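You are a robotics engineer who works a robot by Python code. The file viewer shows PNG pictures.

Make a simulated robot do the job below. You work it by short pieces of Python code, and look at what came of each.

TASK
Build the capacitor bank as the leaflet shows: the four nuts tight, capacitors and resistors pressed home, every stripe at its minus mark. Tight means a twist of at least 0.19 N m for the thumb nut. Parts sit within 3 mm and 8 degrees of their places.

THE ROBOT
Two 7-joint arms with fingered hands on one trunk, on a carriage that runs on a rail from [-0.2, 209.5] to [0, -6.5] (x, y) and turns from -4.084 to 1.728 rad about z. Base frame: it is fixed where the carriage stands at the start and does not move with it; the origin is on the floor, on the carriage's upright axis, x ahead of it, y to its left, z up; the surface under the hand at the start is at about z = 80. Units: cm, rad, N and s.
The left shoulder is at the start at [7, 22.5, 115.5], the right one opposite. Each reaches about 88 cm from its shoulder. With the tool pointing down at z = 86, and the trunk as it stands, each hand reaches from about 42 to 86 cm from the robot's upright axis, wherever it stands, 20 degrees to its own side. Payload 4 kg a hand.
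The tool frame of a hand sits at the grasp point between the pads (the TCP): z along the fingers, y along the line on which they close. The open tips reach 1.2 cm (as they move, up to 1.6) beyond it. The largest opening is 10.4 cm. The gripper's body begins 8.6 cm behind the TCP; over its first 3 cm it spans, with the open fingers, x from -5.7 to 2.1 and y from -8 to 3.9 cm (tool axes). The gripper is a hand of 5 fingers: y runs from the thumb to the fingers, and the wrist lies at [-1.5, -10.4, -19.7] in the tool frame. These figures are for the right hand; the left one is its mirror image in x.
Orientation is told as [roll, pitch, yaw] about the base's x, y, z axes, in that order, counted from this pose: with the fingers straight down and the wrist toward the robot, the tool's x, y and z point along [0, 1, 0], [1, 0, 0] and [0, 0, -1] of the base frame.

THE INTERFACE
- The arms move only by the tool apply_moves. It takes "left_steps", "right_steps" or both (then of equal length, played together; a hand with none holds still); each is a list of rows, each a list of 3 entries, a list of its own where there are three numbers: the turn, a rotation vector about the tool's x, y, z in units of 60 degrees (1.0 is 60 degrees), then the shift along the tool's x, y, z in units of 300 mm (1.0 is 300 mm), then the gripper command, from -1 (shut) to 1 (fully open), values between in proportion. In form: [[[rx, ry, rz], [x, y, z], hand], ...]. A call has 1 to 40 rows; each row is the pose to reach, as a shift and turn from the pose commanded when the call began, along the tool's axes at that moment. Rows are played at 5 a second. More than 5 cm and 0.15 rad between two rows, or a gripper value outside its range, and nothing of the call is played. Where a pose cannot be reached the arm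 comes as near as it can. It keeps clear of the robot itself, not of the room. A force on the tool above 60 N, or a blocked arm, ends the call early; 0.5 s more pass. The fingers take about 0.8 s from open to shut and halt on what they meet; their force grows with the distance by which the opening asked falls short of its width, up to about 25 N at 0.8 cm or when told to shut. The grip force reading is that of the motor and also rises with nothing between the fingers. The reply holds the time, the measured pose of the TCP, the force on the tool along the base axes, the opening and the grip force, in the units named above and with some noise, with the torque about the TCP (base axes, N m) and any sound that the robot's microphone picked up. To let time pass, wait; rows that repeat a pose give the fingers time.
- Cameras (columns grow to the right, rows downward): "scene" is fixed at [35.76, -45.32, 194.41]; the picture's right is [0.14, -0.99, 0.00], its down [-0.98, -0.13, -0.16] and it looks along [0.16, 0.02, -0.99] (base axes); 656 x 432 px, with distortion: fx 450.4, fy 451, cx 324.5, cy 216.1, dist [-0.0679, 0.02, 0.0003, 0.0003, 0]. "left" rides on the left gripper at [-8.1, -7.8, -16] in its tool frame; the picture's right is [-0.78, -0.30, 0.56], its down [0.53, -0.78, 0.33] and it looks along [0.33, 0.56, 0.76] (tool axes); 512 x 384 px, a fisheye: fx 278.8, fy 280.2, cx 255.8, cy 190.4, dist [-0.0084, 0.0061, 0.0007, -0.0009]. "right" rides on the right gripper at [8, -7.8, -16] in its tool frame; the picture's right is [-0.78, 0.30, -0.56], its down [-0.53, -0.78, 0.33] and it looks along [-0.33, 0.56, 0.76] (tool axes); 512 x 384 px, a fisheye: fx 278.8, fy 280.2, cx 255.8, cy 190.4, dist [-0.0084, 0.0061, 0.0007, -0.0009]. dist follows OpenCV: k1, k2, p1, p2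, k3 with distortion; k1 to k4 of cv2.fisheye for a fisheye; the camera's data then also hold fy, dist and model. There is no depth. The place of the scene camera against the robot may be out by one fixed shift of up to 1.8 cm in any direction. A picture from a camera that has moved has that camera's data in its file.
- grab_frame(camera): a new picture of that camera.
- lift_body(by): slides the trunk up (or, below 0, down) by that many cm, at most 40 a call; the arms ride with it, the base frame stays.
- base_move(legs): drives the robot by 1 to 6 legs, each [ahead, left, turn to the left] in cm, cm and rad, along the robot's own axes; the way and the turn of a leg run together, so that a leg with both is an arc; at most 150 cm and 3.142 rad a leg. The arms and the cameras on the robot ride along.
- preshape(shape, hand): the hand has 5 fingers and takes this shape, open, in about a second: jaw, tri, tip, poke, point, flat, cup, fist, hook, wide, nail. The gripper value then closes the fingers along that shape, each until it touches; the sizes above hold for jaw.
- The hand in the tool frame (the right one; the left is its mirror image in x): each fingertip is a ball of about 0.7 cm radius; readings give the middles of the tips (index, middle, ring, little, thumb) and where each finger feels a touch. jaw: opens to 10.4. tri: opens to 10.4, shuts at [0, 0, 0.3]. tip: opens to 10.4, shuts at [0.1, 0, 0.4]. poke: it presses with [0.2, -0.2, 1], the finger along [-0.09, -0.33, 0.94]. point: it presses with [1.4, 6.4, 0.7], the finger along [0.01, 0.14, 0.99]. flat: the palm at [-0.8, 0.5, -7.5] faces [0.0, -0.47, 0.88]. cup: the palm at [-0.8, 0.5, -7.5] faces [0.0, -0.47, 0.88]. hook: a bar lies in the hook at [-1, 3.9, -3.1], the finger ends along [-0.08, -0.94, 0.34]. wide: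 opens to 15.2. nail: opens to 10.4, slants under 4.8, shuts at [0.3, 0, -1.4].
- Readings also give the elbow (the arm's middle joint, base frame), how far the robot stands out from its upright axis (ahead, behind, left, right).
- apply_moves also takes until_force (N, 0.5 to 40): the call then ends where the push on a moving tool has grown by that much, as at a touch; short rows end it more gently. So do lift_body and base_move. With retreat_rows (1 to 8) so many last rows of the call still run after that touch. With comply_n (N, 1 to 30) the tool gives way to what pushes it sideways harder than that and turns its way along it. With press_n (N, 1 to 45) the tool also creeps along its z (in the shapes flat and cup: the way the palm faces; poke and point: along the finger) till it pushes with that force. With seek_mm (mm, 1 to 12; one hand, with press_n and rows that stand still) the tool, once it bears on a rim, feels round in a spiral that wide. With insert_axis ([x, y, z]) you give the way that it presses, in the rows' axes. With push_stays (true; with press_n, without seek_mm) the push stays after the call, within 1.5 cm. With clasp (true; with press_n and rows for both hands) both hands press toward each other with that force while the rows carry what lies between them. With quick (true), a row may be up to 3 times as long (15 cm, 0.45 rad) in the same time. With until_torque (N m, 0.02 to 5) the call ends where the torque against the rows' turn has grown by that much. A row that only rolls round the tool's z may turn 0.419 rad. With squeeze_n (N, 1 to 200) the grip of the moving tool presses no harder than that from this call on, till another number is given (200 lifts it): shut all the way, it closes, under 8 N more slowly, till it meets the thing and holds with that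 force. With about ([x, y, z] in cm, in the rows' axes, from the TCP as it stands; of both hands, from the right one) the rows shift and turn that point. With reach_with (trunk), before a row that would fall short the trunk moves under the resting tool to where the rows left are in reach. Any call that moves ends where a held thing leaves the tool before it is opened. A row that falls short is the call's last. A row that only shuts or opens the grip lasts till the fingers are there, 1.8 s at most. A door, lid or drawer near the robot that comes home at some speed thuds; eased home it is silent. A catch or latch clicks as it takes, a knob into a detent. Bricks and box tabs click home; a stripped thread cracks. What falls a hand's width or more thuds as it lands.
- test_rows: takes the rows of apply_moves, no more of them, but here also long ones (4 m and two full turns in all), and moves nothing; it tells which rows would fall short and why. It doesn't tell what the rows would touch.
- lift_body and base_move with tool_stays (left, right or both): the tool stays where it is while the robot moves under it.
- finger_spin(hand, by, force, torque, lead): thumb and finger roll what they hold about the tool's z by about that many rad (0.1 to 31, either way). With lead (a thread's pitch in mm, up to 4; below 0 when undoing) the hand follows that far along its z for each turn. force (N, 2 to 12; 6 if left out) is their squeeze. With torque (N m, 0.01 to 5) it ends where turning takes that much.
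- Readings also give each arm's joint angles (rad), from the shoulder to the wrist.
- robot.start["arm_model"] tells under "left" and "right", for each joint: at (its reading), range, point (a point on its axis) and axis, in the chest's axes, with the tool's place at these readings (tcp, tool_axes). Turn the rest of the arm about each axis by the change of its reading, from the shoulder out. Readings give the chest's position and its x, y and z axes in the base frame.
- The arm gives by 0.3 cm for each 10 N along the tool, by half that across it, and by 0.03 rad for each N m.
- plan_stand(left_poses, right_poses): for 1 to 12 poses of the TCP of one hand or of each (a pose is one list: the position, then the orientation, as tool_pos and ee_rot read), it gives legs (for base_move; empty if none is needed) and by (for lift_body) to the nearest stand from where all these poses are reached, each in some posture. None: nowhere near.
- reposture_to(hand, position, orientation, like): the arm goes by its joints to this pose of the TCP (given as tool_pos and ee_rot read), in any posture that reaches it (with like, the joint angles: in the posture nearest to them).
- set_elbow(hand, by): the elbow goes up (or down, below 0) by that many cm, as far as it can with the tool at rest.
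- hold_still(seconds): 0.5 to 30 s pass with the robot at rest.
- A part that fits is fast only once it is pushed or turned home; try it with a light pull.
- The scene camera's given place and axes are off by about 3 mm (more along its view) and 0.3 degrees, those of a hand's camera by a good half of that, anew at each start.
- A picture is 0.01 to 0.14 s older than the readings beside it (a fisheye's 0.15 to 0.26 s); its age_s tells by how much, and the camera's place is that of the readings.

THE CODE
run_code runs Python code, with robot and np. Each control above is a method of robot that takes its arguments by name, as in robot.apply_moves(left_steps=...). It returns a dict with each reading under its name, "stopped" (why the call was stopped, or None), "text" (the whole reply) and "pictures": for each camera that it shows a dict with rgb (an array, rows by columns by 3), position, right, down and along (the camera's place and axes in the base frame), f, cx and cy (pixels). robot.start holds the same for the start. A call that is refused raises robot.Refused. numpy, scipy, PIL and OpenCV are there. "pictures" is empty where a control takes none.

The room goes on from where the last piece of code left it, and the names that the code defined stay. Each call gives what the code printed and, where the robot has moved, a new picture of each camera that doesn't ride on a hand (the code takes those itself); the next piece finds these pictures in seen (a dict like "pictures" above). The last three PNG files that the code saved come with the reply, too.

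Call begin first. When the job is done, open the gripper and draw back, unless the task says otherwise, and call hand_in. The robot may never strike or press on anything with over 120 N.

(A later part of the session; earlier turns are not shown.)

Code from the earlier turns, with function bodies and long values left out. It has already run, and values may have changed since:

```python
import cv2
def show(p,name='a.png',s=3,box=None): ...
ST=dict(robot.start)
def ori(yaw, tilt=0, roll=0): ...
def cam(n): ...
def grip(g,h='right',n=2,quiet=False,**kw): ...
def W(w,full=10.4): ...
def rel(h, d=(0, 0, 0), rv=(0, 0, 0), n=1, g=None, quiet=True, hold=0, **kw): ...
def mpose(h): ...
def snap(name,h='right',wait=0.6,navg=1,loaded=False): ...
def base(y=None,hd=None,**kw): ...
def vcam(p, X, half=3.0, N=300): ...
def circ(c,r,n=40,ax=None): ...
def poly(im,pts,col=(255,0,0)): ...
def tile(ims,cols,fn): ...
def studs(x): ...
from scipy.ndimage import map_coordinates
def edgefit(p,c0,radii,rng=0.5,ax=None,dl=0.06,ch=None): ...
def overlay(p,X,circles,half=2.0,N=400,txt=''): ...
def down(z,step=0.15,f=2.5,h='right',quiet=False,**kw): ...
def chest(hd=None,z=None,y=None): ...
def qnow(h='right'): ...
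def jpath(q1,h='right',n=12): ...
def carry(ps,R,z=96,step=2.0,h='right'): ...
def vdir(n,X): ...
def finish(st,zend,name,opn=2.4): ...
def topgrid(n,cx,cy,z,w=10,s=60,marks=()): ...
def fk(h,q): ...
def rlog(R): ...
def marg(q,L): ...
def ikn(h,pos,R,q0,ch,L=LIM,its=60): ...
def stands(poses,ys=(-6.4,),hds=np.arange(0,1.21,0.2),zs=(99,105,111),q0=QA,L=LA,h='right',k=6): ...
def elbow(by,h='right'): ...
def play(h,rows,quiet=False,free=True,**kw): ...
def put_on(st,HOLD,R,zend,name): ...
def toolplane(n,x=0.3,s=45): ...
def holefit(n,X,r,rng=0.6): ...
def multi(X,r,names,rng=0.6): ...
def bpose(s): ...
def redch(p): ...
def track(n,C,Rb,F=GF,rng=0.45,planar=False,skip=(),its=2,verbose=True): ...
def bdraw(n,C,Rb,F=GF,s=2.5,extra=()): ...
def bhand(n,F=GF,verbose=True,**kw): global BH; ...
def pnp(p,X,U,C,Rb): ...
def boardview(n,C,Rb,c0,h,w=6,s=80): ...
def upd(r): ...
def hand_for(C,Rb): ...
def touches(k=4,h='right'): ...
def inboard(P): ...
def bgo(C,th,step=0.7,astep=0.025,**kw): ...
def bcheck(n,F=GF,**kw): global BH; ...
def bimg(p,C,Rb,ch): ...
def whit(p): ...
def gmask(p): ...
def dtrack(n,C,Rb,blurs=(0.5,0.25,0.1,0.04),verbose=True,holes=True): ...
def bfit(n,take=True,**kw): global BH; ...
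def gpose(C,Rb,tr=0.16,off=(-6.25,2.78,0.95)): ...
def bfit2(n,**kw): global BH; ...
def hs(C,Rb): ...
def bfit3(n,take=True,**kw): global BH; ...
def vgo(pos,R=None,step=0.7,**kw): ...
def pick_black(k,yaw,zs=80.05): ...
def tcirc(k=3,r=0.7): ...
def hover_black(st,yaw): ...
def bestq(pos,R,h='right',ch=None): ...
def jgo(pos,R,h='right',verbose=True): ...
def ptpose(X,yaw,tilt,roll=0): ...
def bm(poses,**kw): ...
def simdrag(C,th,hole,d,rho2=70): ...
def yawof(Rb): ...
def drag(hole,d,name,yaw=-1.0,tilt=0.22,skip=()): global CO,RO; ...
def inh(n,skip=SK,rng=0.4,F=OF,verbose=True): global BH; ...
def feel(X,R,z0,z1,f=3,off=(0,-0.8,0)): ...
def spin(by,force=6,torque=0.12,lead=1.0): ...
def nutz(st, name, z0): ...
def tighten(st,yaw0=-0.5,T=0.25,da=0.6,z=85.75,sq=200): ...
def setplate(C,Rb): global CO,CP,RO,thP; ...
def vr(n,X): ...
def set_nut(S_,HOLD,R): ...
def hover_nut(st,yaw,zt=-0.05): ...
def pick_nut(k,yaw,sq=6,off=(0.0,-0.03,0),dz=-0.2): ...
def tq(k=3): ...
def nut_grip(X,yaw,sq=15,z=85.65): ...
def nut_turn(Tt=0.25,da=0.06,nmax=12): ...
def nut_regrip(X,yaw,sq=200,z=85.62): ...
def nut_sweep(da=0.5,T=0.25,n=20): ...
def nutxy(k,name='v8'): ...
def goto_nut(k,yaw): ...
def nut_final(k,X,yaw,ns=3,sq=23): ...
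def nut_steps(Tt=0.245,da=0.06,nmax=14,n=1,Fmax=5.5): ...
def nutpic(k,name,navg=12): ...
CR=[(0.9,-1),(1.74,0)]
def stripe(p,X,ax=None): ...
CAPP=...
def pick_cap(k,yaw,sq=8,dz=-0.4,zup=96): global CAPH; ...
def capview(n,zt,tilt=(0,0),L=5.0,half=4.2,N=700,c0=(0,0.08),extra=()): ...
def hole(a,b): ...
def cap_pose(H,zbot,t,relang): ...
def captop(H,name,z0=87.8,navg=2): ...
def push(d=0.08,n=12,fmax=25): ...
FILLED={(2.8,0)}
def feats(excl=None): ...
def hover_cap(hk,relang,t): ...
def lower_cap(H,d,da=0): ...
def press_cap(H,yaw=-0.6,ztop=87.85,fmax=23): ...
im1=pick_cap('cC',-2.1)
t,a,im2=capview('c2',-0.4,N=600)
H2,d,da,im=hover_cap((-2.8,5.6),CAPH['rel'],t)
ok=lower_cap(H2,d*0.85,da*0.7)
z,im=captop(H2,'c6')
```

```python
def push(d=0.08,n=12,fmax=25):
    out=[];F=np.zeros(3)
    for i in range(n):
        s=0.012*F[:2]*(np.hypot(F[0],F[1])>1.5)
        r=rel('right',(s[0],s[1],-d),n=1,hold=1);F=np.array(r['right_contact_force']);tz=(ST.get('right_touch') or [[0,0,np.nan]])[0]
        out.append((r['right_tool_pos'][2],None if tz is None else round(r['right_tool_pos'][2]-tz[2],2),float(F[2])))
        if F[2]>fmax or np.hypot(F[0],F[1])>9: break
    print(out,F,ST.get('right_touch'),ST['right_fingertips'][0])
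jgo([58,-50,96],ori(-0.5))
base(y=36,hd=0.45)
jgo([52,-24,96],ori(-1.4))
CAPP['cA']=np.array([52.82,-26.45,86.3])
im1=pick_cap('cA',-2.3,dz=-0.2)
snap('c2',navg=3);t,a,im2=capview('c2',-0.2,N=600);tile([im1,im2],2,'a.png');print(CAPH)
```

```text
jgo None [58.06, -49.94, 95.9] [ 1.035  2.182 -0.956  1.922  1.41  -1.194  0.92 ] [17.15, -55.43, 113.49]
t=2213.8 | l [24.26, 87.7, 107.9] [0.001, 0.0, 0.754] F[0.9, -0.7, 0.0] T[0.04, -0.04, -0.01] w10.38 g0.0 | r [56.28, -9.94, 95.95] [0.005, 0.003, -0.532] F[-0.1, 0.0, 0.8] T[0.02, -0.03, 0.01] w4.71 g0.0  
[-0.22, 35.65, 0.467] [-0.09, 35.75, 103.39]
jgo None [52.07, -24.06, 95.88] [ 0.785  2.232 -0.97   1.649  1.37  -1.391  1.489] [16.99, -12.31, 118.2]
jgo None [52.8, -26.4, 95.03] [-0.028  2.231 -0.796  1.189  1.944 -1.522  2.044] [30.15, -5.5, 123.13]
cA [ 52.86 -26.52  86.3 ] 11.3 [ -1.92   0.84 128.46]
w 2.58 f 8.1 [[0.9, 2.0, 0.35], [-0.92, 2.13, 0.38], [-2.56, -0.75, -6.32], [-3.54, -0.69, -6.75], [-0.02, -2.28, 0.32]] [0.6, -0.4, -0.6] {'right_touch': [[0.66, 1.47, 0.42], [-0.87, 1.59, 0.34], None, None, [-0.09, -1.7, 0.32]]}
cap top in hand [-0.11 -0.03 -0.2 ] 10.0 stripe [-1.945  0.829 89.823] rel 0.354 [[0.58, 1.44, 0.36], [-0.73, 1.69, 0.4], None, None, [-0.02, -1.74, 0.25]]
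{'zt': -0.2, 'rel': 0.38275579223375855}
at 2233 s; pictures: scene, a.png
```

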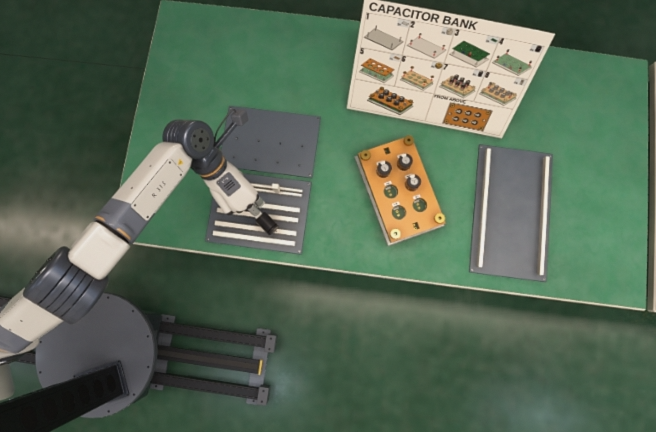

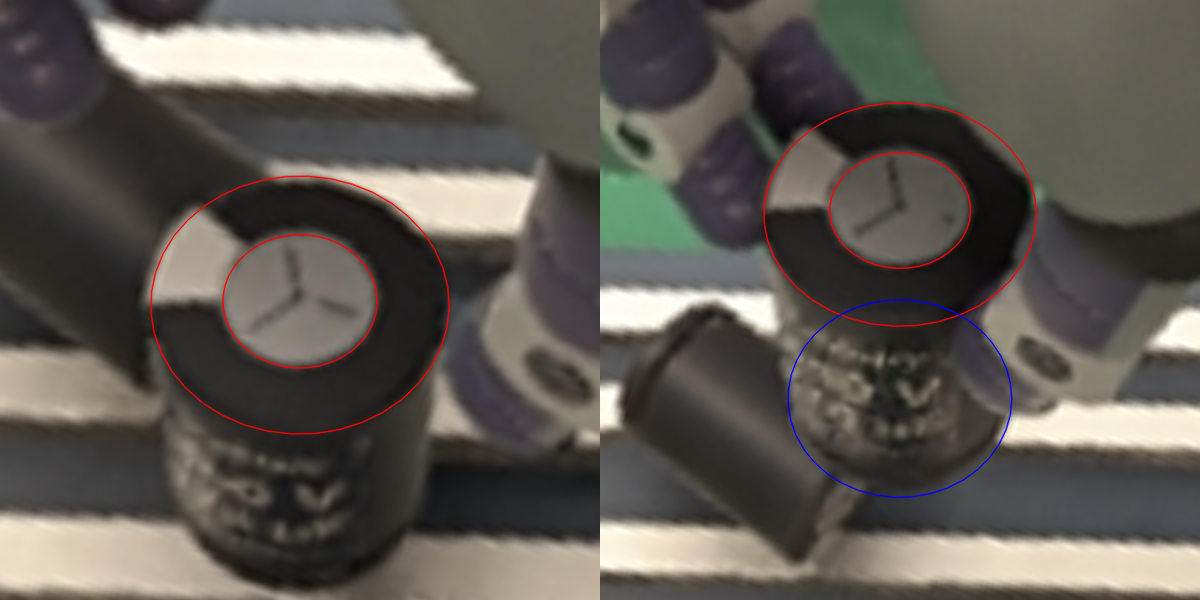

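```python
jgo([52,-20,96.5],ori(-1.2));jgo([56,-16,96.5],ori(-0.3))
base(y=-6.5,hd=0.5);print(ST['right_tool_pos'])
H2,d,da,im=hover_cap((-2.8,0),0.36,t);tile([im],1,'a.png')
```

```text
jgo None [52.0, -20.03, 96.51] [ 0.915  2.244 -0.974  1.791  1.328 -1.398  1.391] [14.8, -12.85, 116.69]
jgo None [56.08, -16.0, 96.47] [ 1.223  2.183 -1.08   1.726  1.555 -1.131  0.407] [14.17, -14.54, 110.47]
t=2240.9 | l [22.47, 46.83, 107.84] [0.0, 0.001, 0.791] F[-0.3, 0.2, -0.7] T[0.01, -0.01, 0.01] w10.38 g0.0 | r [57.97, -55.73, 96.59] [-0.001, -0.004, -0.266] F[-0.3, 0.9, -0.7] T[-0.03, -0.03, 0.0] w2.70 g7.9  {'right_touch': [[0.71, 1.58, 0.36], [-0.62, 1.59, 0.46], None, None, [-0.15, -1.75, 0.3]]}
[0.13, -6.02, 0.491] [-0.02, -6.11, 103.46]
[57.99, -55.76, 96.57]
jgo None [61.48, -58.93, 95.8] [ 1.14   2.073 -1.07   1.386  1.913 -1.089 -0.264] [20.01, -55.56, 110.46]
c3 C [ 62.49 -61.52  84.25] rpy [ 0.      0.     -1.0952] n 7 inl 5 med err 0.38 [3]
cap top in hand [-0.07 -0.04 -0.2 ] 10.4 stripe [  0.441   0.815 118.215] rel 0.331 [[0.68, 1.49, 0.4], [-0.76, 1.56, 0.4], None, None, [0.0, -1.75, 0.31]]
c4 C [ 62.47 -61.45  84.25] rpy [ 0.     0.    -1.098] n 4 inl 2 med err 0.42 []
cap top in hand [-0.13  0.01 -0.2 ] 10.0 stripe [  0.493   0.857 114.898] rel 0.361 [[0.61, 1.43, 0.44], [-0.79, 1.71, 0.44], None, None, [-0.12, -1.78, 0.3]]
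hole [ 61.21 -59.03  84.25] [ 61.19 -58.96  84.25] foot-hole [ 0.02 -0.08  0.49] stripe err 0.018
at 2248 s; pictures: scene, a.png
```

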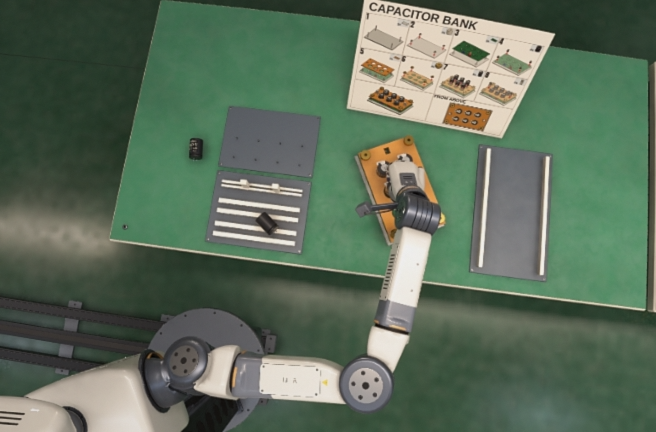

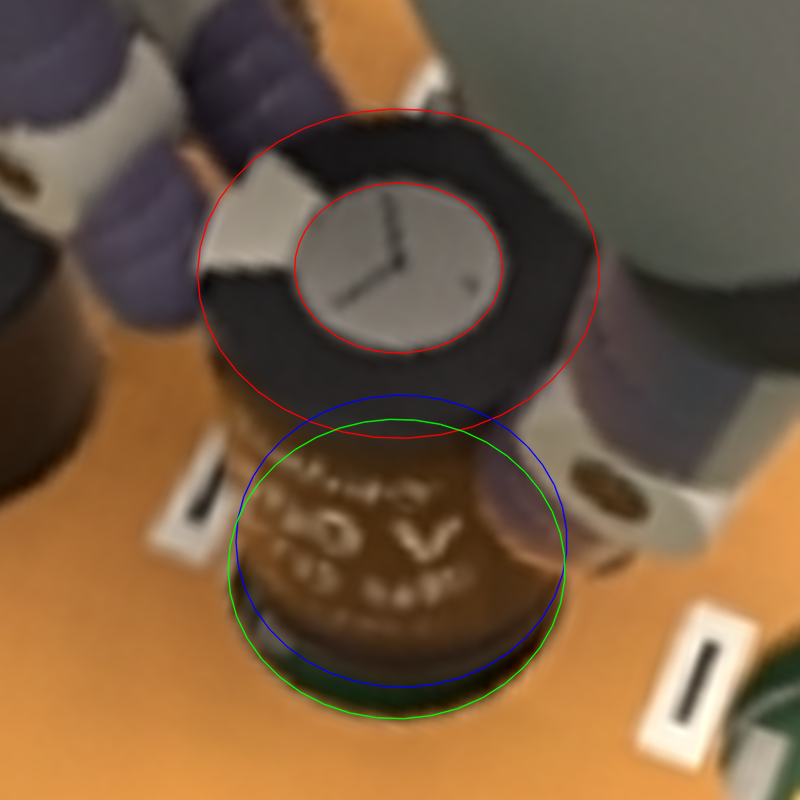

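```python
ok=lower_cap(H2,d*0.5,da*0.3);print(ok)
z,im=captop(H2,'c6');tile([im],1,'a.png')
if ok and z<88.3:
    press_cap(H2,yaw=-0.5);FILLED.add((-2.8,0))
```

```text
t=2252.2 | r [61.18, -58.81, 88.09] [-0.003, 0.006, 0.125] F[0.6, 0.4, -0.3] T[-0.02, 0.03, 0.04] w2.58 g7.5  {'right_touch': [[0.59, 1.5, 0.43], [-0.74, 1.75, 0.38], None, None, [-0.15, -1.71, 0.34]]}
t=2255.3 STOP: stopped in row 13 (right hand): the force on the tool changed by as much as was asked; the commanded pose now lies on the row's line, as far along as the tool got | r [61.18, -58.81, 87.61] [-0.003, 0.006, 0.125] F[1.5, -0.8, 0.1] T[0.02, -0.05, -0.01] w2.61 g7.8  {'right_touch': [[0.63, 1.62, 0.32], [-0.88, 1.73, 0.34], None, None, [-0.16, -1.66, 0.27]]}
True
cap top [ 61.19 -58.97  87.76] off [-0. -0.] 11.1 stripe err -0.02 [  0.8 147.3]
poke 0.0 [[0.15, 0.37, 0.36], [-0.86, -0.34, -4.49], [-2.44, -0.72, -5.21], [-3.89, -0.95, -5.6], [1.3, 0.11, -3.79]]
t=2269.9 STOP: stopped in row 16 (right hand): the force on the tool changed by as much as was asked; the commanded pose now lies on the row's line, as far along as the tool got | r [60.63, -59.1, 88.92] [0.003, -0.001, -0.502] F[-0.3, -0.6, 1.8] T[0.0, -0.01, -0.02] w0.00 g0.0  {'right_touch': [[0.45, 0.5, 1.07], None, None, None, None]}
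[(88.98, 87.85, 4.4), (88.96, 87.84, 4.2), (88.86, 87.72, 6.8), (88.73, 87.72, 9.4), (88.65, 87.61, 9.2), (88.59, 87.49, 11.6), (88.56, 87.46, 11.7), (88.22, 87.12, 9.9), (88.21, 87.07, 14.5), (88.19, 87.15, 14.5), (88.18, 87.21, 18.4), (88.19, 87.21, 20.9), (88.19, 87.28, 22.8), (88.34, 87.24, 25.5)] [ 0.   1.3 25.5] [[0.57, 0.52, 1.1], None, None, None, None] [0.17, 0.11, 0.32]
t=2281.5 STOP: stopped in row 7 (right hand): the force on the tool changed by as much as was asked; the commanded pose now lies on the row's line, as far along as the tool got | r [60.56, -59.04, 88.27] [0.003, 0.002, -0.501] F[-0.2, 0.1, 0.2] T[-0.02, 0.0, 0.0] w0.00 g0.0  
PRESSED: first touch 88.92 now 88.27 sank 0.65
tri 9.56 [[0.82, 5.27, 0.54], [-0.95, 5.48, 0.36], [-2.49, -0.72, -5.43], [-3.68, -0.81, -6.09], [0.05, -5.53, 0.3]]
at 2286 s; pictures: scene, a.png
```

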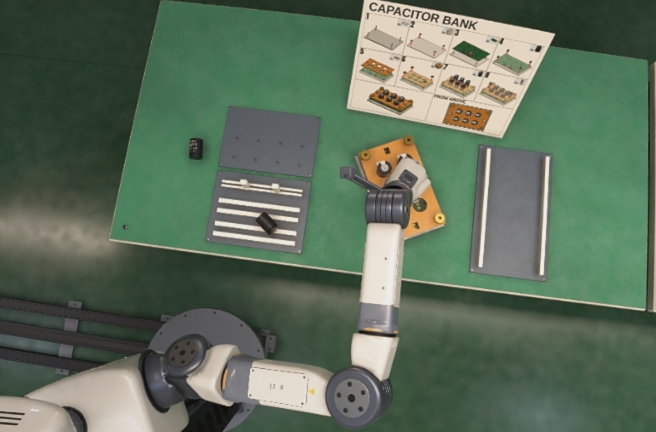

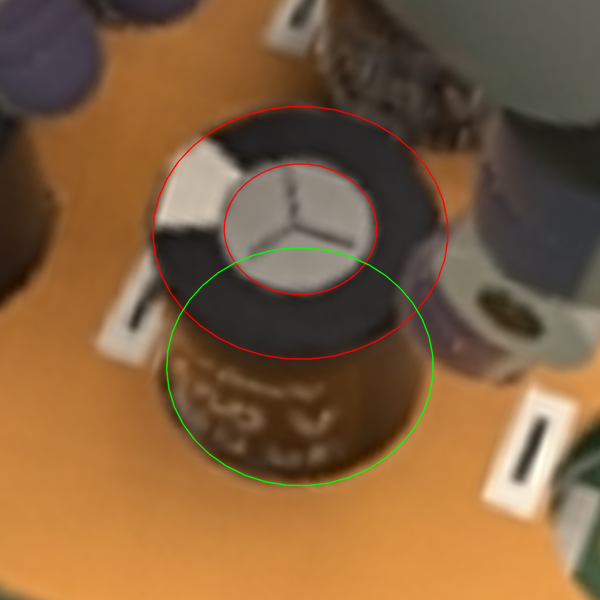

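```python
def pinch_pose(X,yaw,roll,tilt=0,pm=(0,0.0,0.36)):
    R=ori(yaw,tilt,roll);return np.array(X,float)-R@np.array(pm),R
print(ori(-1.45,0,-0.72)[:,2].round(2))
ys=(10,25,40,55);hds=(-0.2,0.1,0.4,0.7);zs=(98,104,110)
for nm,ps in (('bench pick',[pinch_pose([67.6,-7.6,81.8],-1.45,-0.72),pinch_pose([67.6,-7.6,92],-1.45,-0.72)]),
              ('set -1.57',[pinch_pose([52.8,-20,84.9],-1.57,0.85),pinch_pose([52.8,-20,92],-1.57,0.85)]),
              ('groove pick',[pinch_pose([46.7,-27,82.9],0,-0.72),pinch_pose([46.7,-27,92],0,-0.72)]),
              ('set 0',[pinch_pose([46.7,-22,84.9],0,0.85),pinch_pose([46.7,-22,92],0,0.85)])):
    print(nm);stands(ps,ys=ys,hds=hds,zs=zs,k=4)
```

```text
[-0.65 -0.08 -0.75]
bench pick
m0.28 y40.0 hd0.70 z98 [[-0.79, 2.06, -0.33, 0.75, 1.9, -1.63, 1.11, 49.0, 12.0, 107.0], [-0.64, 2.16, -0.48, 0.66, 1.95, -1.73, 0.94, 48.0, 13.0, 112.0]]
m0.21 y25.0 hd0.70 z104 [[-0.94, 2.19, -0.09, 1.03, 1.98, -1.68, 1.48, 51.0, 2.0, 114.0], [-0.7, 2.29, -0.26, 1.04, 2.01, -1.79, 1.37, 48.0, 2.0, 120.0]]
m0.15 y25.0 hd0.70 z98 [[-0.78, 2.24, -0.2, 1.05, 1.99, -1.74, 1.42, 49.0, 2.0, 111.0], [-0.62, 2.35, -0.32, 0.99, 2.03, -1.86, 1.26, 47.0, 3.0, 116.0]]
m0.15 y40.0 hd0.70 z104 [[-1.0, 2.0, -0.16, 0.72, 1.9, -1.57, 1.17, 50.0, 12.0, 110.0], [-0.7, 2.1, -0.41, 0.74, 1.92, -1.67, 1.05, 48.0, 12.0, 115.0]]
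set -1.57
m0.42 y55.0 hd-0.20 z98 [[-0.74, 2.04, 0.29, 1.37, 0.91, -0.5, 2.46, 8.0, -0.0, 108.0], [-0.56, 2.09, 0.22, 1.36, 1.18, -0.54, 2.21, 7.0, 1.0, 112.0]]
m0.33 y55.0 hd0.40 z110 [[1.71, 2.21, -1.97, 1.41, 0.64, -0.44, 2.15, 9.0, 4.0, 107.0], [1.49, 2.23, -1.74, 1.47, 0.85, -0.5, 2.04, 8.0, 4.0, 111.0]]
m0.31 y55.0 hd0.10 z98 [[0.62, 1.91, -1.0, 1.5, 0.88, -0.52, 2.31, 8.0, 0.0, 107.0], [0.46, 2.03, -0.8, 1.49, 1.15, -0.53, 2.13, 8.0, 2.0, 111.0]]
m0.31 y55.0 hd0.40 z104 [[1.47, 2.22, -1.77, 1.47, 0.81, -0.47, 2.11, 9.0, 4.0, 106.0], [1.37, 2.26, -1.56, 1.49, 1.03, -0.57, 1.9, 8.0, 4.0, 108.0]]
groove pick
m0.47 y40.0 hd0.10 z98 [[0.39, 2.09, -0.84, 1.85, 0.86, -0.6, 0.53, 8.0, -12.0, 113.0], [0.59, 2.1, -0.72, 1.81, 1.18, -0.8, 0.12, 5.0, -12.0, 112.0]]
m0.46 y40.0 hd0.10 z104 [[0.18, 2.06, -0.84, 1.84, 0.55, -0.55, 0.88, 11.0, -12.0, 119.0], [0.47, 2.1, -0.81, 1.85, 0.99, -0.65, 0.37, 6.0, -12.0, 119.0]]
m0.45 y40.0 hd-0.20 z98 [[-0.53, 2.12, 0.15, 1.72, 0.92, -0.65, 0.54, 7.0, -14.0, 112.0], [-0.37, 2.12, 0.22, 1.67, 1.21, -0.77, 0.21, 5.0, -13.0, 114.0]]
m0.43 y40.0 hd-0.20 z104 [[-0.69, 2.13, 0.15, 1.7, 0.69, -0.61, 0.8, 10.0, -14.0, 117.0], [-0.46, 2.12, 0.17, 1.71, 1.03, -0.69, 0.42, 6.0, -14.0, 119.0]]
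set 0
m0.31 y40.0 hd0.40 z110 [[2.38, 1.98, -1.98, 0.5, 2.12, -1.7, -0.68, 21.0, -10.0, 101.0], [2.08, 1.98, -1.73, 0.64, 2.22, -1.7, -0.54, 19.0, -11.0, 104.0]]
m0.27 y25.0 hd0.40 z98 [[1.92, 2.29, -1.62, 1.56, 2.25, -1.33, -0.07, 7.0, -25.0, 91.0], [1.89, 2.24, -1.42, 1.54, 2.24, -1.44, 0.08, 9.0, -26.0, 92.0]]
m0.27 y40.0 hd0.40 z104 [[2.12, 1.98, -1.77, 0.62, 2.21, -1.7, -0.56, 19.0, -11.0, 98.0], [1.86, 1.95, -1.51, 0.67, 2.27, -1.74, -0.45, 18.0, -12.0, 101.0]]
m0.26 y25.0 hd0.10 z104 [[1.97, 1.87, -2.04, 1.55, 2.42, -1.02, -0.22, 5.0, -30.0, 100.0], [1.93, 1.86, -1.8, 1.57, 2.35, -1.14, -0.04, 5.0, -30.0, 101.0]]
at 2286 s; pictures: none, as the robot has not moved
```

```python
for yaw in (-0.4,-0.7,-1.0,-1.3):
    ps=[pinch_pose([46.7,-24,82.9],-0.0,-0.72),pinch_pose([46.7,-24,91],-0.0,-0.72),pinch_pose([46.7,-24,91],yaw/2,0.0),pinch_pose([46.7,-24,91],yaw,0.45),pinch_pose([46.7,-24,91],yaw,0.85),pinch_pose([46.7,-24,84.9],yaw,0.85)]
    o=bm(ps,ys=(25,32,40,48),hds=(-0.1,0.1,0.3,0.5),zs=(98,103,108));print(yaw,'m%.2f y%.0f hd%.1f z%.0f'%o[:4]);print(np.array(o[4]))
```

```text
-0.4 m0.37 y32 hd0.1 z103
[[  0.11   2.08  -0.64   2.14   0.56  -0.87   0.99  12.   -20.   118.  ]
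 [  0.4    2.1   -0.63   2.14   0.87  -0.94   0.63   7.   -20.   119.  ]
 [  0.63   2.07  -0.79   1.81   1.79  -0.76   0.26   5.   -21.   116.  ]
 [  1.05   2.    -1.13   1.7    2.05  -0.78   0.27   2.   -22.   110.  ]
 [  1.84   1.98  -1.7    1.55   2.21  -0.95   0.17   1.   -23.   100.  ]
 [  1.98   2.    -1.94   1.53   2.22  -0.88   0.06   1.   -22.    97.  ]]
-0.7 m0.40 y40 hd0.1 z103
[[  0.22   2.07  -0.81   1.94   0.58  -0.64   0.87  10.   -12.   118.  ]
 [  0.49   2.1   -0.79   1.94   0.94  -0.74   0.44   6.   -12.   118.  ]
 [  0.56   2.05  -0.8    1.59   1.86  -0.76   0.18   6.   -13.   116.  ]
 [  0.93   2.02  -1.1    1.58   1.96  -0.69   0.49   2.   -14.   112.  ]
 [  1.75   2.    -1.64   1.47   2.11  -0.8    0.34   0.   -14.   101.  ]
 [  1.92   2.02  -1.89   1.46   2.11  -0.73   0.24   0.   -14.    98.  ]]
-1.0 m0.46 y40 hd0.1 z103
[[  0.22   2.07  -0.81   1.94   0.58  -0.64   0.87  10.   -12.   118.  ]
 [  0.49   2.1   -0.79   1.94   0.94  -0.74   0.44   6.   -12.   118.  ]
 [  0.51   2.07  -0.77   1.63   1.72  -0.76   0.45   6.   -13.   117.  ]
 [  0.75   2.1   -1.02   1.74   1.59  -0.61   1.16   2.   -13.   115.  ]
 [  1.27   2.1   -1.45   1.72   1.83  -0.4    0.93  -2.   -13.   108.  ]
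 [  1.33   2.06  -1.64   1.71   1.82  -0.26   0.89  -1.   -14.   106.  ]]
-1.3 m0.44 y48 hd0.1 z98
[[  0.33   2.09  -0.86   1.69   0.97  -0.46   0.4    9.    -4.   113.  ]
 [  0.53   2.09  -0.77   1.65   1.28  -0.66  -0.01   6.    -4.   112.  ]
 [  0.36   2.04  -0.6    1.31   1.86  -0.89   0.32   9.    -5.   112.  ]
 [  0.58   2.1   -0.83   1.51   1.57  -0.77   1.33   5.    -4.   112.  ]
 [  0.98   2.11  -1.2    1.6    1.56  -0.43   1.44  -0.    -5.   107.  ]
 [  0.93   2.07  -1.33   1.62   1.35  -0.25   1.66   1.    -5.   107.  ]]
at 2286 s; pictures: none, as the robot has not moved
```

```python
from scipy.optimize import minimize
def canhull(to,C,a,r=1.73,L=5.0):
    P=np.vstack([circ(C+a*(L/2-0.08),r,ax=a),circ(C-a*(L/2-0.08),r,ax=a),circ(C+a*L/2,r-0.15,ax=a),circ(C-a*L/2,r-0.15,ax=a)])
    h=cv2.convexHull(to(P).astype(np.float32))[:,0,:].astype(float);h=np.vstack([h,h[:1]])
    s=np.r_[0,np.cumsum(np.linalg.norm(np.diff(h,axis=0),axis=1))];u_=np.linspace(0,s[-1],120,endpoint=False)
    Q=np.stack([np.interp(u_,s,h[:,0]),np.interp(u_,s,h[:,1])],1);T=np.roll(Q,-1,0)-np.roll(Q,1,0);N=np.stack([T[:,1],-T[:,0]],1);N/=np.linalg.norm(N,axis=1)[:,None]
    N*=np.sign(((Q-Q.mean(0))*N).sum(1))[:,None];return Q,N
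def lyfit(n,C,ang,N_=600,half=4.5):
    im,to,back=vcam(cam(n),C,half,N_);g=np.sqrt(im.astype(float).mean(2));k=N_/2/half
    def sc(x,dl):
        a=np.array([np.cos(ang+x[2]/3),np.sin(ang+x[2]/3),0]);Q,N=canhull(to,np.array(C)+[x[0],x[1],0],a)
        f=lambda Z:map_coordinates(g,[Z[:,1],Z[:,0]],order=1,mode='nearest');return -np.clip(f(Q+N*dl*k)-f(Q-N*dl*k),-2,2.5).mean()
    x=np.zeros(3)
    for dl in (0.3,0.15,0.08): x=minimize(sc,x,args=(dl,),method='Nelder-Mead',options=dict(initial_simplex=x+np.vstack([np.zeros(3),np.eye(3)*dl]),xatol=0.005,fatol=1e-4)).x
    C2=np.array(C)+[x[0],x[1],0];an=ang+x[2]/3;a=np.array([np.cos(an),np.sin(an),0]);Q,_=canhull(to,C2,a);poly(im,np.vstack([Q,Q[:1]]))
    print('lying',C2.round(2),round(an,3),round(-sc(x,0.08),2));return C2,an,im
jgo([58,-50,96],ori(-0.5))
base(y=40,hd=0.1);print(chest()[0])
grip(W(5.2),quiet=True)
jgo([49.4,-29.7,94],ori(-0.64));vgo([49.4,-29.7,88.5],ori(-0.64),0.8)
snap('z1',navg=3);CD,aD,im=lyfit('z1',[49.4,-29.65,83.05],-2.21);tile([im],1,'a.png')
```

```text
jgo None [58.05, -50.03, 95.88] [ 1.026  2.185 -0.946  1.915  1.415 -1.196  0.915] [17.31, -55.2, 113.51]
t=2292.0 | l [40.49, 81.1, 107.88] [0.0, 0.002, 0.407] F[0.1, -0.6, -0.2] T[-0.04, -0.04, -0.02] w10.38 g0.0 | r [37.26, -21.9, 95.9] [0.0, 0.003, -0.881] F[-0.4, 0.1, 0.6] T[0.0, 0.0, -0.01] w4.63 g0.0  
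[-0.06, 40.67, 0.115] [0.04, 40.4, 103.02]
[  0.05  40.37 103.02]
jgo None [49.39, -29.76, 93.97] [ 0.236  2.049 -0.569  1.333  1.861 -0.803  0.393] [11.29, -11.6, 117.83]
lying [ 49.48 -29.5   83.05] -2.252 1.55
at 2299 s; pictures: scene, a.png
```

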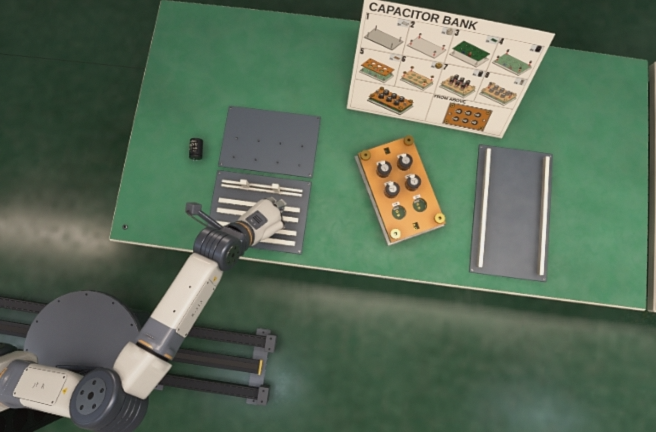

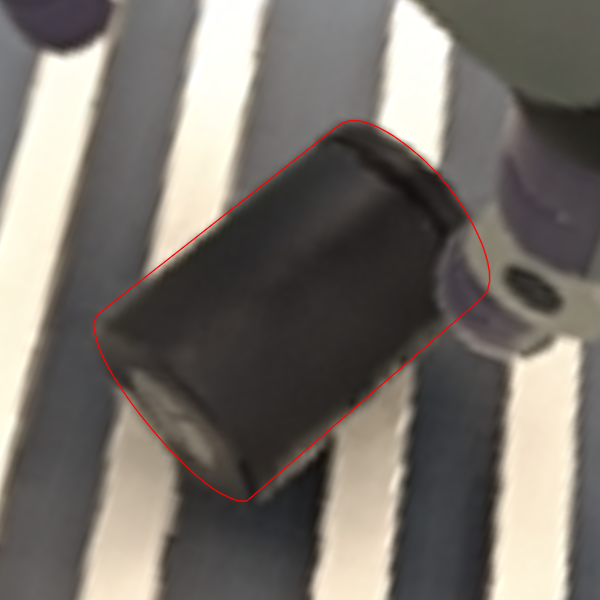

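```python
def relocate_pick(C,ang,sq=7):
    yaw=(ang+np.pi/2+np.pi)%(2*np.pi)-np.pi;R=ori(yaw)
    vgo([C[0],C[1],C[2]+3.6],R,0.7);vgo([C[0],C[1],C[2]+0.25],R,0.3,until_force=2.5)
    grip(W(3.6),n=3,quiet=True,squeeze_n=sq);grip(-1,n=3,squeeze_n=sq)
    if ST['right_finger_force']<2 or ST['right_gripper_width']<2.3: raise RuntimeError('no grip')
    vgo([C[0],C[1],C[2]+2],R,0.35,until_force=4)
def groove_put(y=-26):
    R=ori(0);vgo([46.7,y,86],R,0.7)
    vgo([46.7,y,84],R,0.4,until_force=2.5);r=down(82.8,0.08,2,quiet=False)
    grip(W(3.6),n=3,quiet=True);grip(W(5.0),n=3,quiet=True);vgo([46.7,y,88.5],R,0.5)
relocate_pick(CD,aD)
groove_put()
snap('z2',navg=3);CD,aD,im=lyfit('z2',[46.7,-26,82.92],-1.571);tile([im,topgrid('z2',46.7,-26,81.3,w=10,s=60)],2,'a.png')
```

```text
w 3.04 f 7.0 [[0.8, 2.34, 0.38], [-0.76, 2.3, 0.38], [-2.49, -0.69, -6.24], [-3.61, -0.75, -6.79], [-0.01, -2.12, 0.3]] [0.3, -0.9, -0.1] {'right_touch': [[0.72, 1.69, 0.39], [-0.99, 1.83, 0.44], None, None, [-0.04, -1.71, 0.24]]}
t=2314.7 STOP: stopped in row 14 (right hand): the force on the tool changed by as much as was asked; the commanded pose now lies on the row's line, as far along as the tool got | r [46.64, -26.02, 83.16] [-0.001, -0.005, -0.004] F[0.0, -0.2, 0.9] T[0.03, 0.0, -0.02] w3.08 g6.5  {'right_touch': [[0.96, 1.62, 0.33], [-0.91, 1.71, 0.29], None, None, [-0.02, -1.7, 0.29]]}
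lying [ 46.64 -26.02  82.92] -1.555 1.77
at 2320 s; pictures: scene, a.png
```

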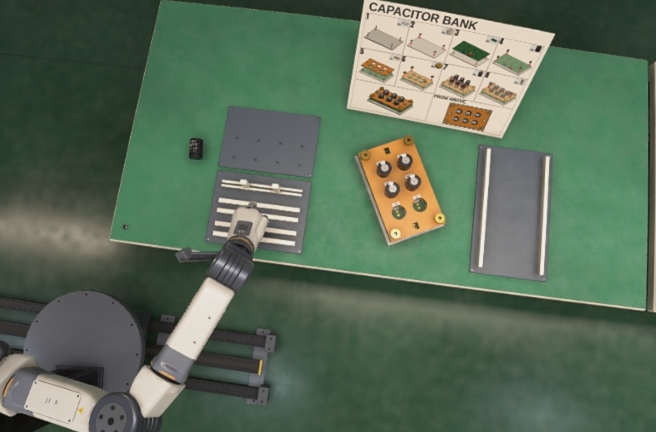

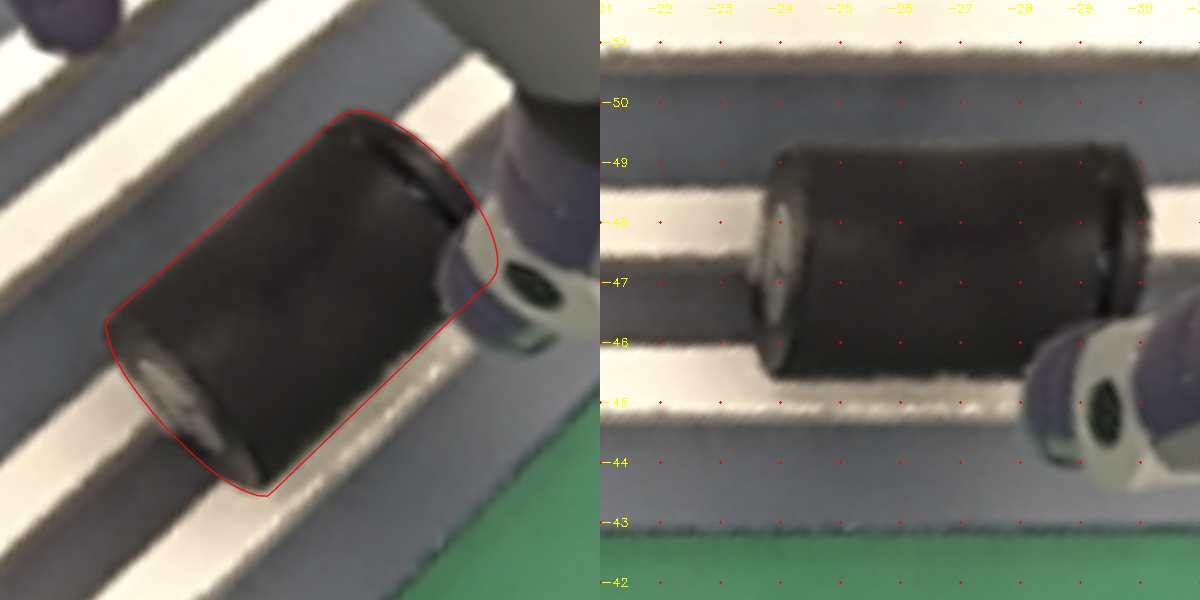

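```python
PH1=-0.72
def rolled_pick(C,sq=9):
    X=np.array([C[0],C[1]+2.5-1.45,82.92])
    ps,R=pinch_pose(X+[0,0,6],0,PH1);vgo(ps,R,0.8);print(qnow(),ST['right_elbow'])
    snap('z3',navg=2);C2,an,im=lyfit('z3',C,-1.571)
    ps,R=pinch_pose(X+[0,0,3],0,PH1);vgo(ps,R,0.6)
    ps,R=pinch_pose(X,0,PH1);vgo(ps,R,0.25,until_force=2.5)
    grip(W(3.5),n=3,quiet=True,squeeze_n=sq);grip(-1,n=3,squeeze_n=sq)
    if ST['right_finger_force']<2 or ST['right_gripper_width']<2.3: raise RuntimeError('no grip')
    rel('right',(0,0,1.0),n=5)
    snap('z4',navg=2);return X,im
X,im=rolled_pick(CD)
p=cam('z4');a=np.array([0,-1.,0]);Tp=X+[0,1.45,1.0]
tile([im,overlay(p,Tp+a*1.5,[(Tp,0.9,(255,0,0),a),(Tp,1.74,(255,0,0),a),(Tp+5*a,1.74,(0,0,255),a)],4.5,600)],2,'a.png');print(ST.get('right_touch'))
```

```text
[ 0.417  2.128 -0.845  1.901  0.878 -0.625  0.532] [7.15, -11.13, 118.8]
lying [ 46.66 -26.    82.92] -1.523 1.68
w 2.98 f 9.1 [[0.79, 2.22, 0.35], [-0.9, 2.18, 0.4], [-2.51, -0.58, -6.25], [-3.61, -0.73, -6.86], [0.02, -2.21, 0.31]] [0.1, -0.6, 0.1] {'right_touch': [[0.68, 1.69, 0.34], [-0.85, 1.71, 0.44], None, None, [-0.03, -1.72, 0.38]]}
[[0.77, 1.75, 0.24], [-0.66, 1.7, 0.5], None, None, [0.0, -1.74, 0.37]]
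at 2334 s; pictures: scene, a.png
```

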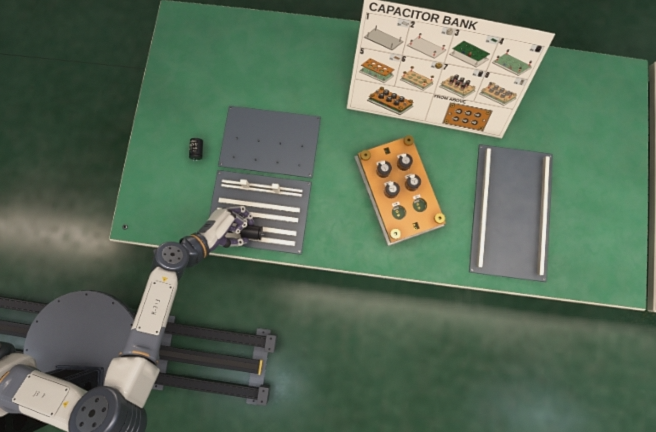

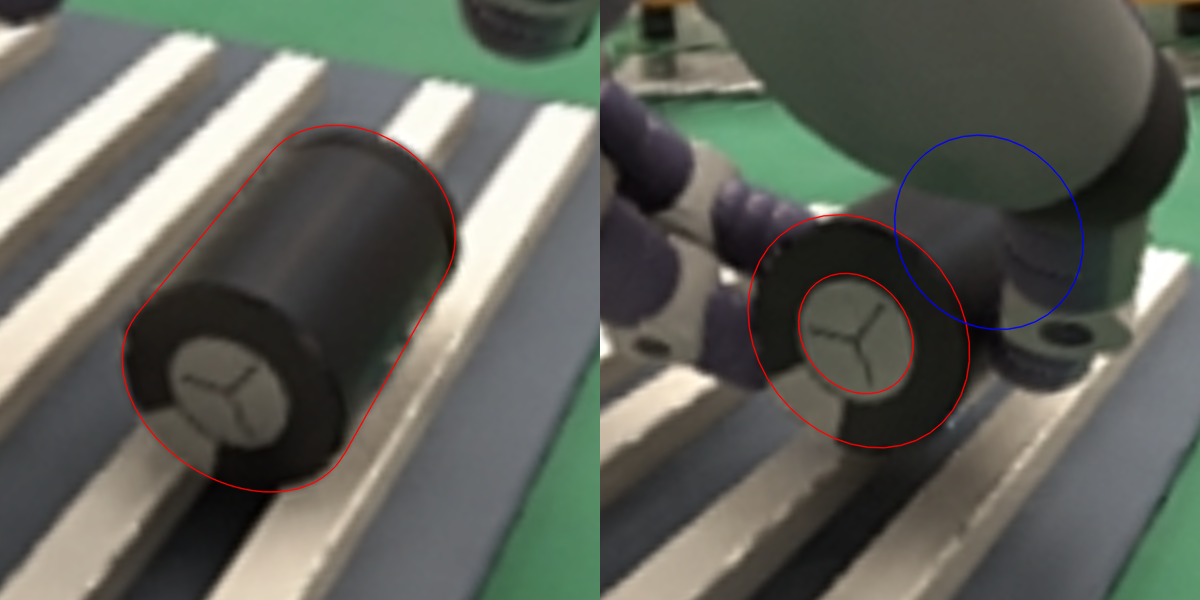

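```python
p=cam('z4');AH=p['tR'].T@np.array([0,-1.,0]);TH=p['tR'].T@(Tp-p['tp']);print(AH.round(3),TH.round(2))
def hangview(n,N=700):
    global TH
    snap(n,navg=3);p=cam(n);ax=p['tR']@AH;X=p['tp']+p['tR']@TH;X,s=edgefit(p,X,CR,0.4,ax=ax);TH=p['tR'].T@(X-p['tp'])
    a=stripe(p,X);B=X+5*ax;print('top',X.round(2),round(s,1),'foot',B.round(2),'stripe',np.round(a,2),ST.get('right_touch'))
    return X,B,a[0],overlay(p,X+2.2*ax,[(X,0.9,(255,0,0),ax),(X,1.74,(255,0,0),ax),(B,1.72,(0,0,255),ax)],4.2,N)
PH2=PH1+np.pi/2
rel('right',(0,0,9),n=12)
ps,R=pinch_pose([46.7,-24,93],-0.6,0.0);jgo(ps,R)
ps,R=pinch_pose([46.7,-24,93],-1.2,PH2);jgo(ps,R)
ps,R=pinch_pose([46.7,-24,87],-1.2,PH2);vgo(ps,R,0.7)
X,B,a,im=hangview('z5');tile([im],1,'a.png');show(cam('z5'),'b.png',2)
```

```text
[-0.75  -0.002  0.661] [ 1.01  0.02 -0.62]
jgo None [46.65, -24.01, 93.4] [ 0.56   2.066 -0.74   1.623  1.642 -0.864  0.578] [5.97, -12.12, 116.48]
jgo None [46.45, -24.1, 93.25] [ 1.103  2.161 -1.318  1.836  1.3   -0.403  1.648] [-2.36, -11.83, 111.12]
top [ 46.56 -24.04  88.31] 14.5 foot [ 46.56 -24.03  83.31] stripe [ -0.27   0.8  170.71] [[0.8, 1.7, 0.17], [-0.73, 1.59, 0.48], None, None, [-0.06, -1.69, 0.32]]
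at 2344 s; pictures: scene, a.png, b.png
```

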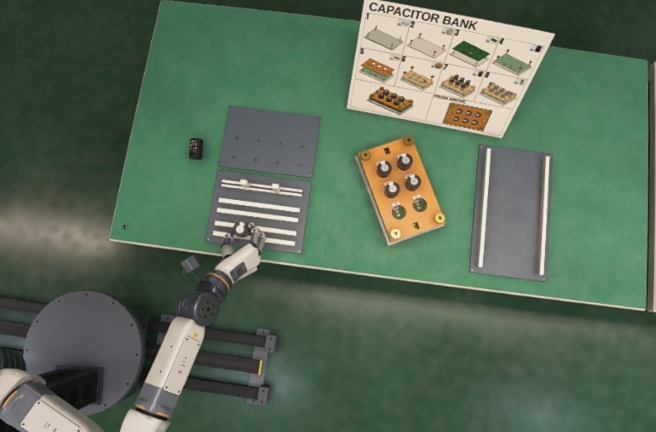

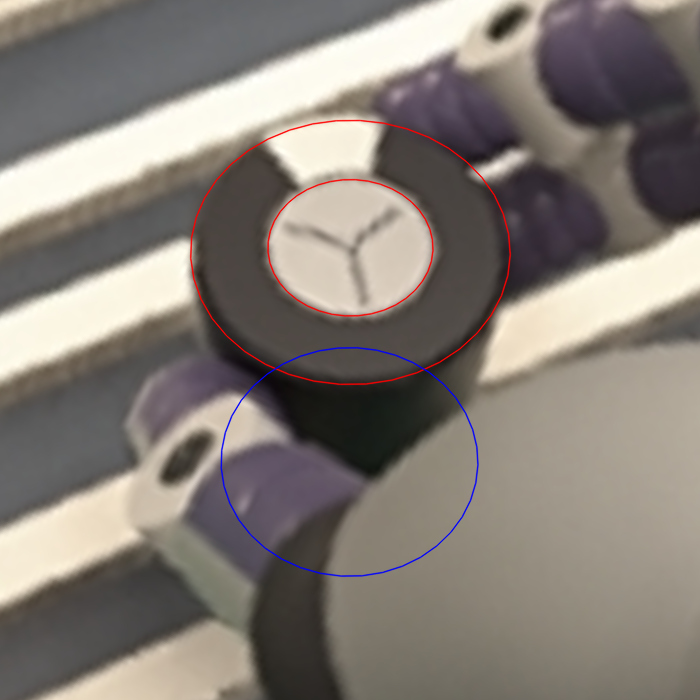

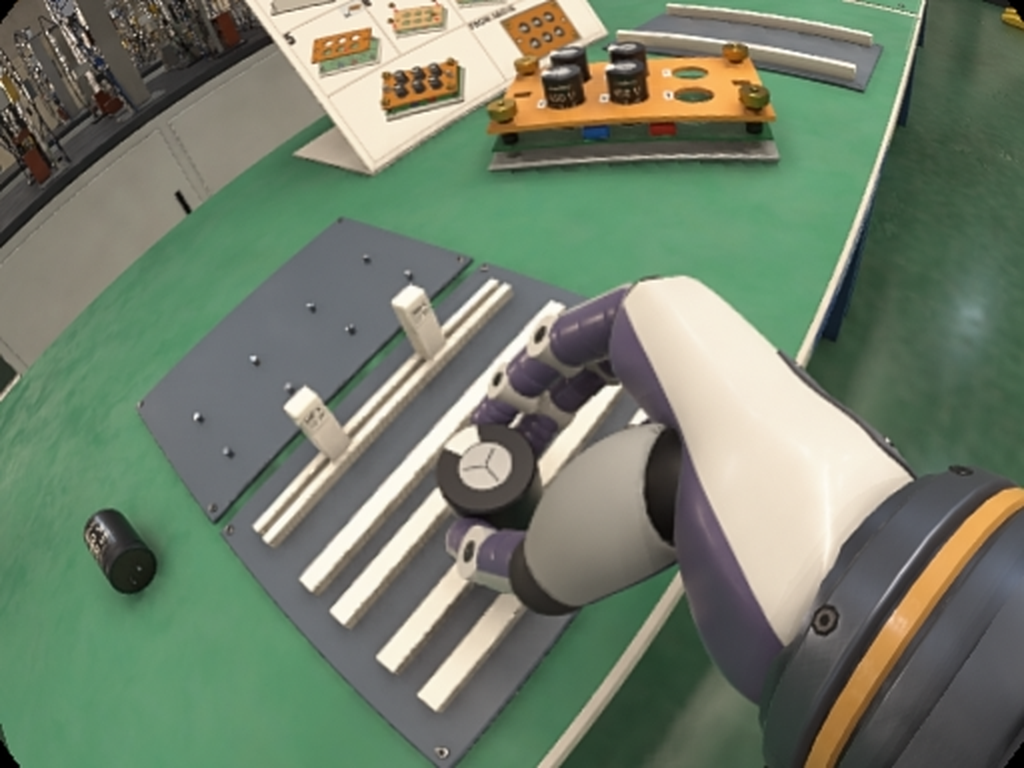

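```python
def stand_down(yaw,xg=46.68,y=-24):
    R=ori(yaw,0,PH2);top=lambda z:np.array([xg,y,z])-R@TH
    vgo(top(88.2),R,0.4);vgo(top(87.4),R,0.3,until_force=2.5)
    r=down(top(85.9)[2],0.07,2.2,quiet=False);p,R_=mpose('right');print('top at',(p+R_@TH).round(2))
    return (p+R_@TH)[2]
z=stand_down(-1.45)
X,B,a,im=hangview('z6');tile([im],1,'a.png')
```

```text
t=2349.9 STOP: stopped in row 17 (right hand): the force on the tool changed by as much as was asked; the commanded pose now lies on the row's line, as far along as the tool got | r [46.45, -23.95, 85.43] [0.851, -0.001, -1.447] F[0.2, -0.1, 0.6] T[-0.01, -0.02, 0.02] w2.94 g9.4  {'right_touch': [[0.77, 1.67, 0.31], [-0.69, 1.74, 0.56], None, None, [0.05, -1.76, 0.28]]}
top at [ 46.65 -23.89  86.6 ]
top [ 46.69 -23.98  86.62] 14.1 foot [ 46.69 -23.96  81.62] stripe [ -0.51   0.81 175.78] [[0.8, 1.72, 0.25], [-0.67, 1.66, 0.52], None, None, [0.11, -1.65, 0.34]]
at 2350 s; pictures: scene, a.png
```

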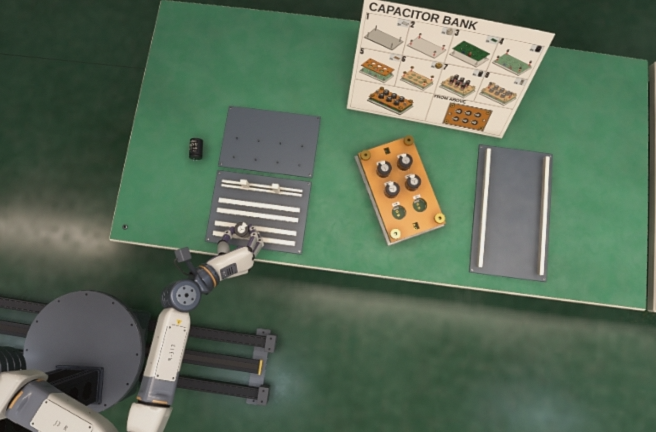

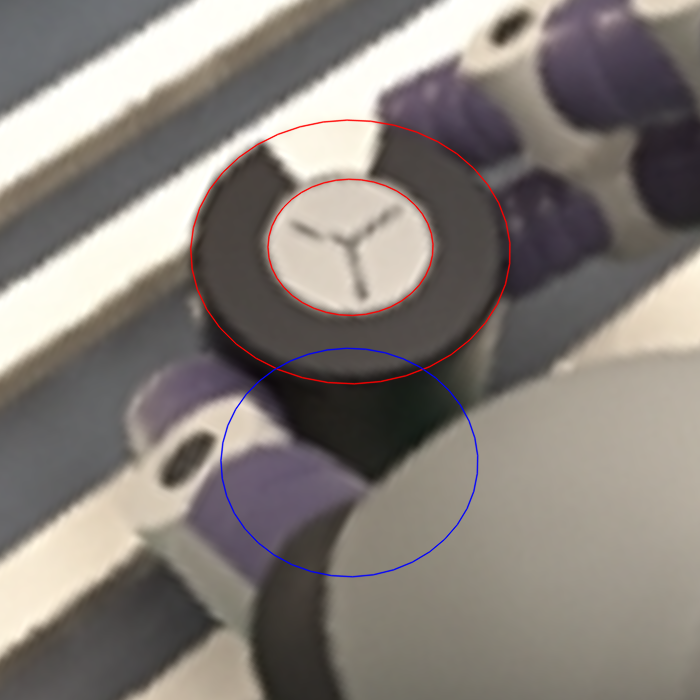

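```python
r=rel('right',(0,0,-0.15),n=3,until_force=3)
grip(W(3.4),n=3,quiet=True);grip(W(4.0),n=2,quiet=True);grip(W(5.2),n=3,quiet=True)
rel('right',(0,0,4),n=8,until_force=3);rel('right',(0,0,4.5),n=6)
jgo([46.7,-24,94],ori(-1.0))
snap('z7',navg=3);X,s=edgefit(cam('z7'),[46.7,-24,86.3],CR,0.7);a=stripe(cam('z7'),X);print(X.round(2),s,a)
tile([overlay(cam('z7'),X-[0,0,2],[(X,0.9),(X,1.74),(X-[0,0,5],1.72,(0,0,255))],4.5,600)],1,'a.png')
```

```text
jgo None [46.78, -24.14, 93.93] [ 0.394  2.079 -0.578  1.656  1.447 -1.065  1.117] [8.2, -11.7, 117.53]
[ 46.94 -23.93  86.3 ] 12.45393505876362 (-0.5308926016295477, 0.8512573188703322, 163.0295921393579)
at 2362 s; pictures: scene, a.png
```

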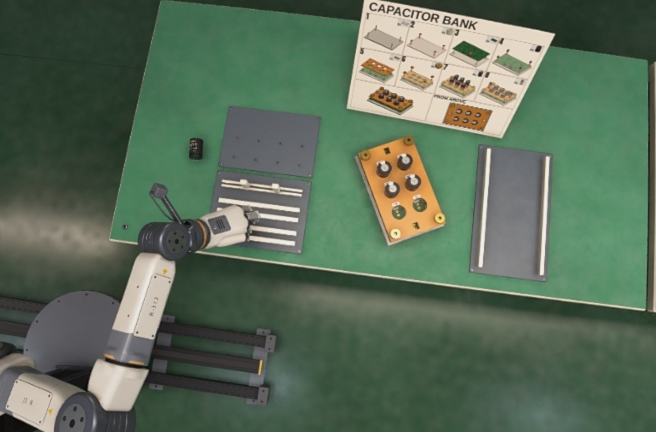

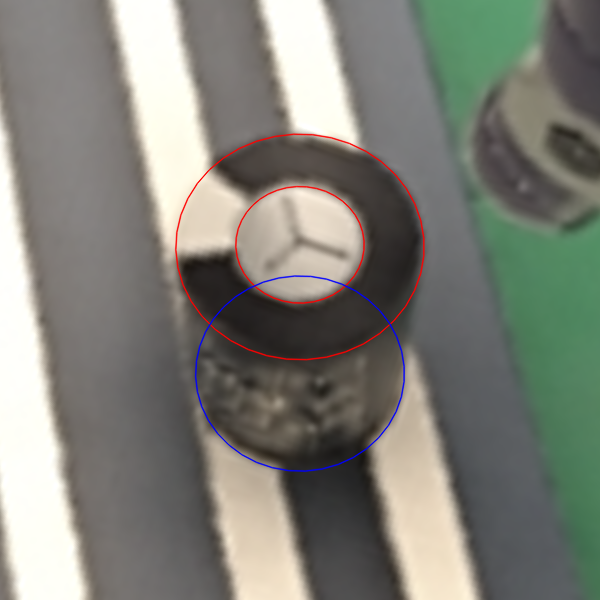

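```python
CAPP['cD']=X.copy()
im1=pick_cap('cD',-1.4)
snap('c2',navg=3);t,a,im2=capview('c2',-0.4,N=600);print(CAPH)
jgo([52,-22,96.5],ori(-0.7))
base(y=-6.5,hd=0.45);print(ST['right_tool_pos'])
H2,d,da,im=hover_cap((2.8,-5.6),CAPH['rel'],t);tile([im],1,'a.png')
```

```text
jgo None [47.0, -23.86, 95.02] [ 0.143  2.1   -0.363  1.599  1.44  -1.293  1.51 ] [12.19, -10.91, 119.51]
cD [ 46.9 -23.9  86.3] 11.0 [ -0.52   0.86 107.65]
w 2.81 f 8.1 [[0.9, 2.05, 0.37], [-0.83, 2.06, 0.45], [-2.54, -0.65, -6.21], [-3.53, -0.64, -6.74], [0.0, -2.29, 0.26]] [0.7, -0.4, -0.7] {'right_touch': [[0.69, 1.54, 0.37], [-0.57, 1.73, 0.42], None, None, [0.03, -1.71, 0.22]]}
cap top in hand [ 0.02 -0.03 -0.4 ] 9.5 stripe [-0.528  0.878 88.058] rel 0.869 [[0.61, 1.49, 0.46], [-0.59, 1.74, 0.46], None, None, [0.05, -1.72, 0.35]]
{'zt': -0.4, 'rel': 0.8756230408888435}
jgo None [52.02, -22.2, 96.38] [ 0.213  2.053 -0.358  1.517  1.63  -0.977  0.744] [11.82, -11.56, 118.03]
t=2383.6 | l [24.64, 45.45, 107.92] [-0.001, 0.002, 0.747] F[0.4, 0.4, -0.2] T[-0.05, 0.0, -0.02] w10.38 g0.1 | r [70.14, -47.96, 96.5] [-0.003, 0.0, -0.358] F[-0.1, 0.2, -1.2] T[0.0, -0.01, -0.03] w2.85 g8.0  {'right_touch': [[0.75, 1.45, 0.48], [-0.6, 1.76, 0.37], None, None, [0.06, -1.72, 0.3]]}
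[-0.16, -6.29, 0.452] [-0.03, -6.42, 102.82]
[70.16, -47.96, 96.49]
jgo None [58.84, -66.63, 95.5] [ 1.004  2.11  -1.04   1.389  1.689 -1.025  0.257] [17.73, -56.31, 112.08]
c3 C [ 62.59 -61.58  84.25] rpy [ 0.      0.     -1.1001] n 10 inl 8 med err 0.33 [0, 1, 2]
cap top in hand [-0.04  0.02 -0.4 ] 9.9 stripe [  0.466   0.867 116.776] rel 0.867 [[0.66, 1.56, 0.45], [-0.8, 1.67, 0.51], None, None, [0.01, -1.63, 0.31]]
c4 C [ 62.58 -61.47  84.25] rpy [ 0.      0.     -1.0986] n 8 inl 5 med err 0.48 [0, 1, 3]
cap top in hand [-0.   -0.01 -0.4 ] 10.0 stripe [  0.465   0.854 117.046] rel 0.866 [[0.68, 1.54, 0.43], [-0.56, 1.67, 0.4], None, None, [-0.09, -1.75, 0.29]]
hole [ 58.87 -66.61  84.25] [ 58.87 -66.52  84.25] foot-hole [0.11 0.03 0.47] stripe err -0.006
at 2391 s; pictures: scene, a.png
```

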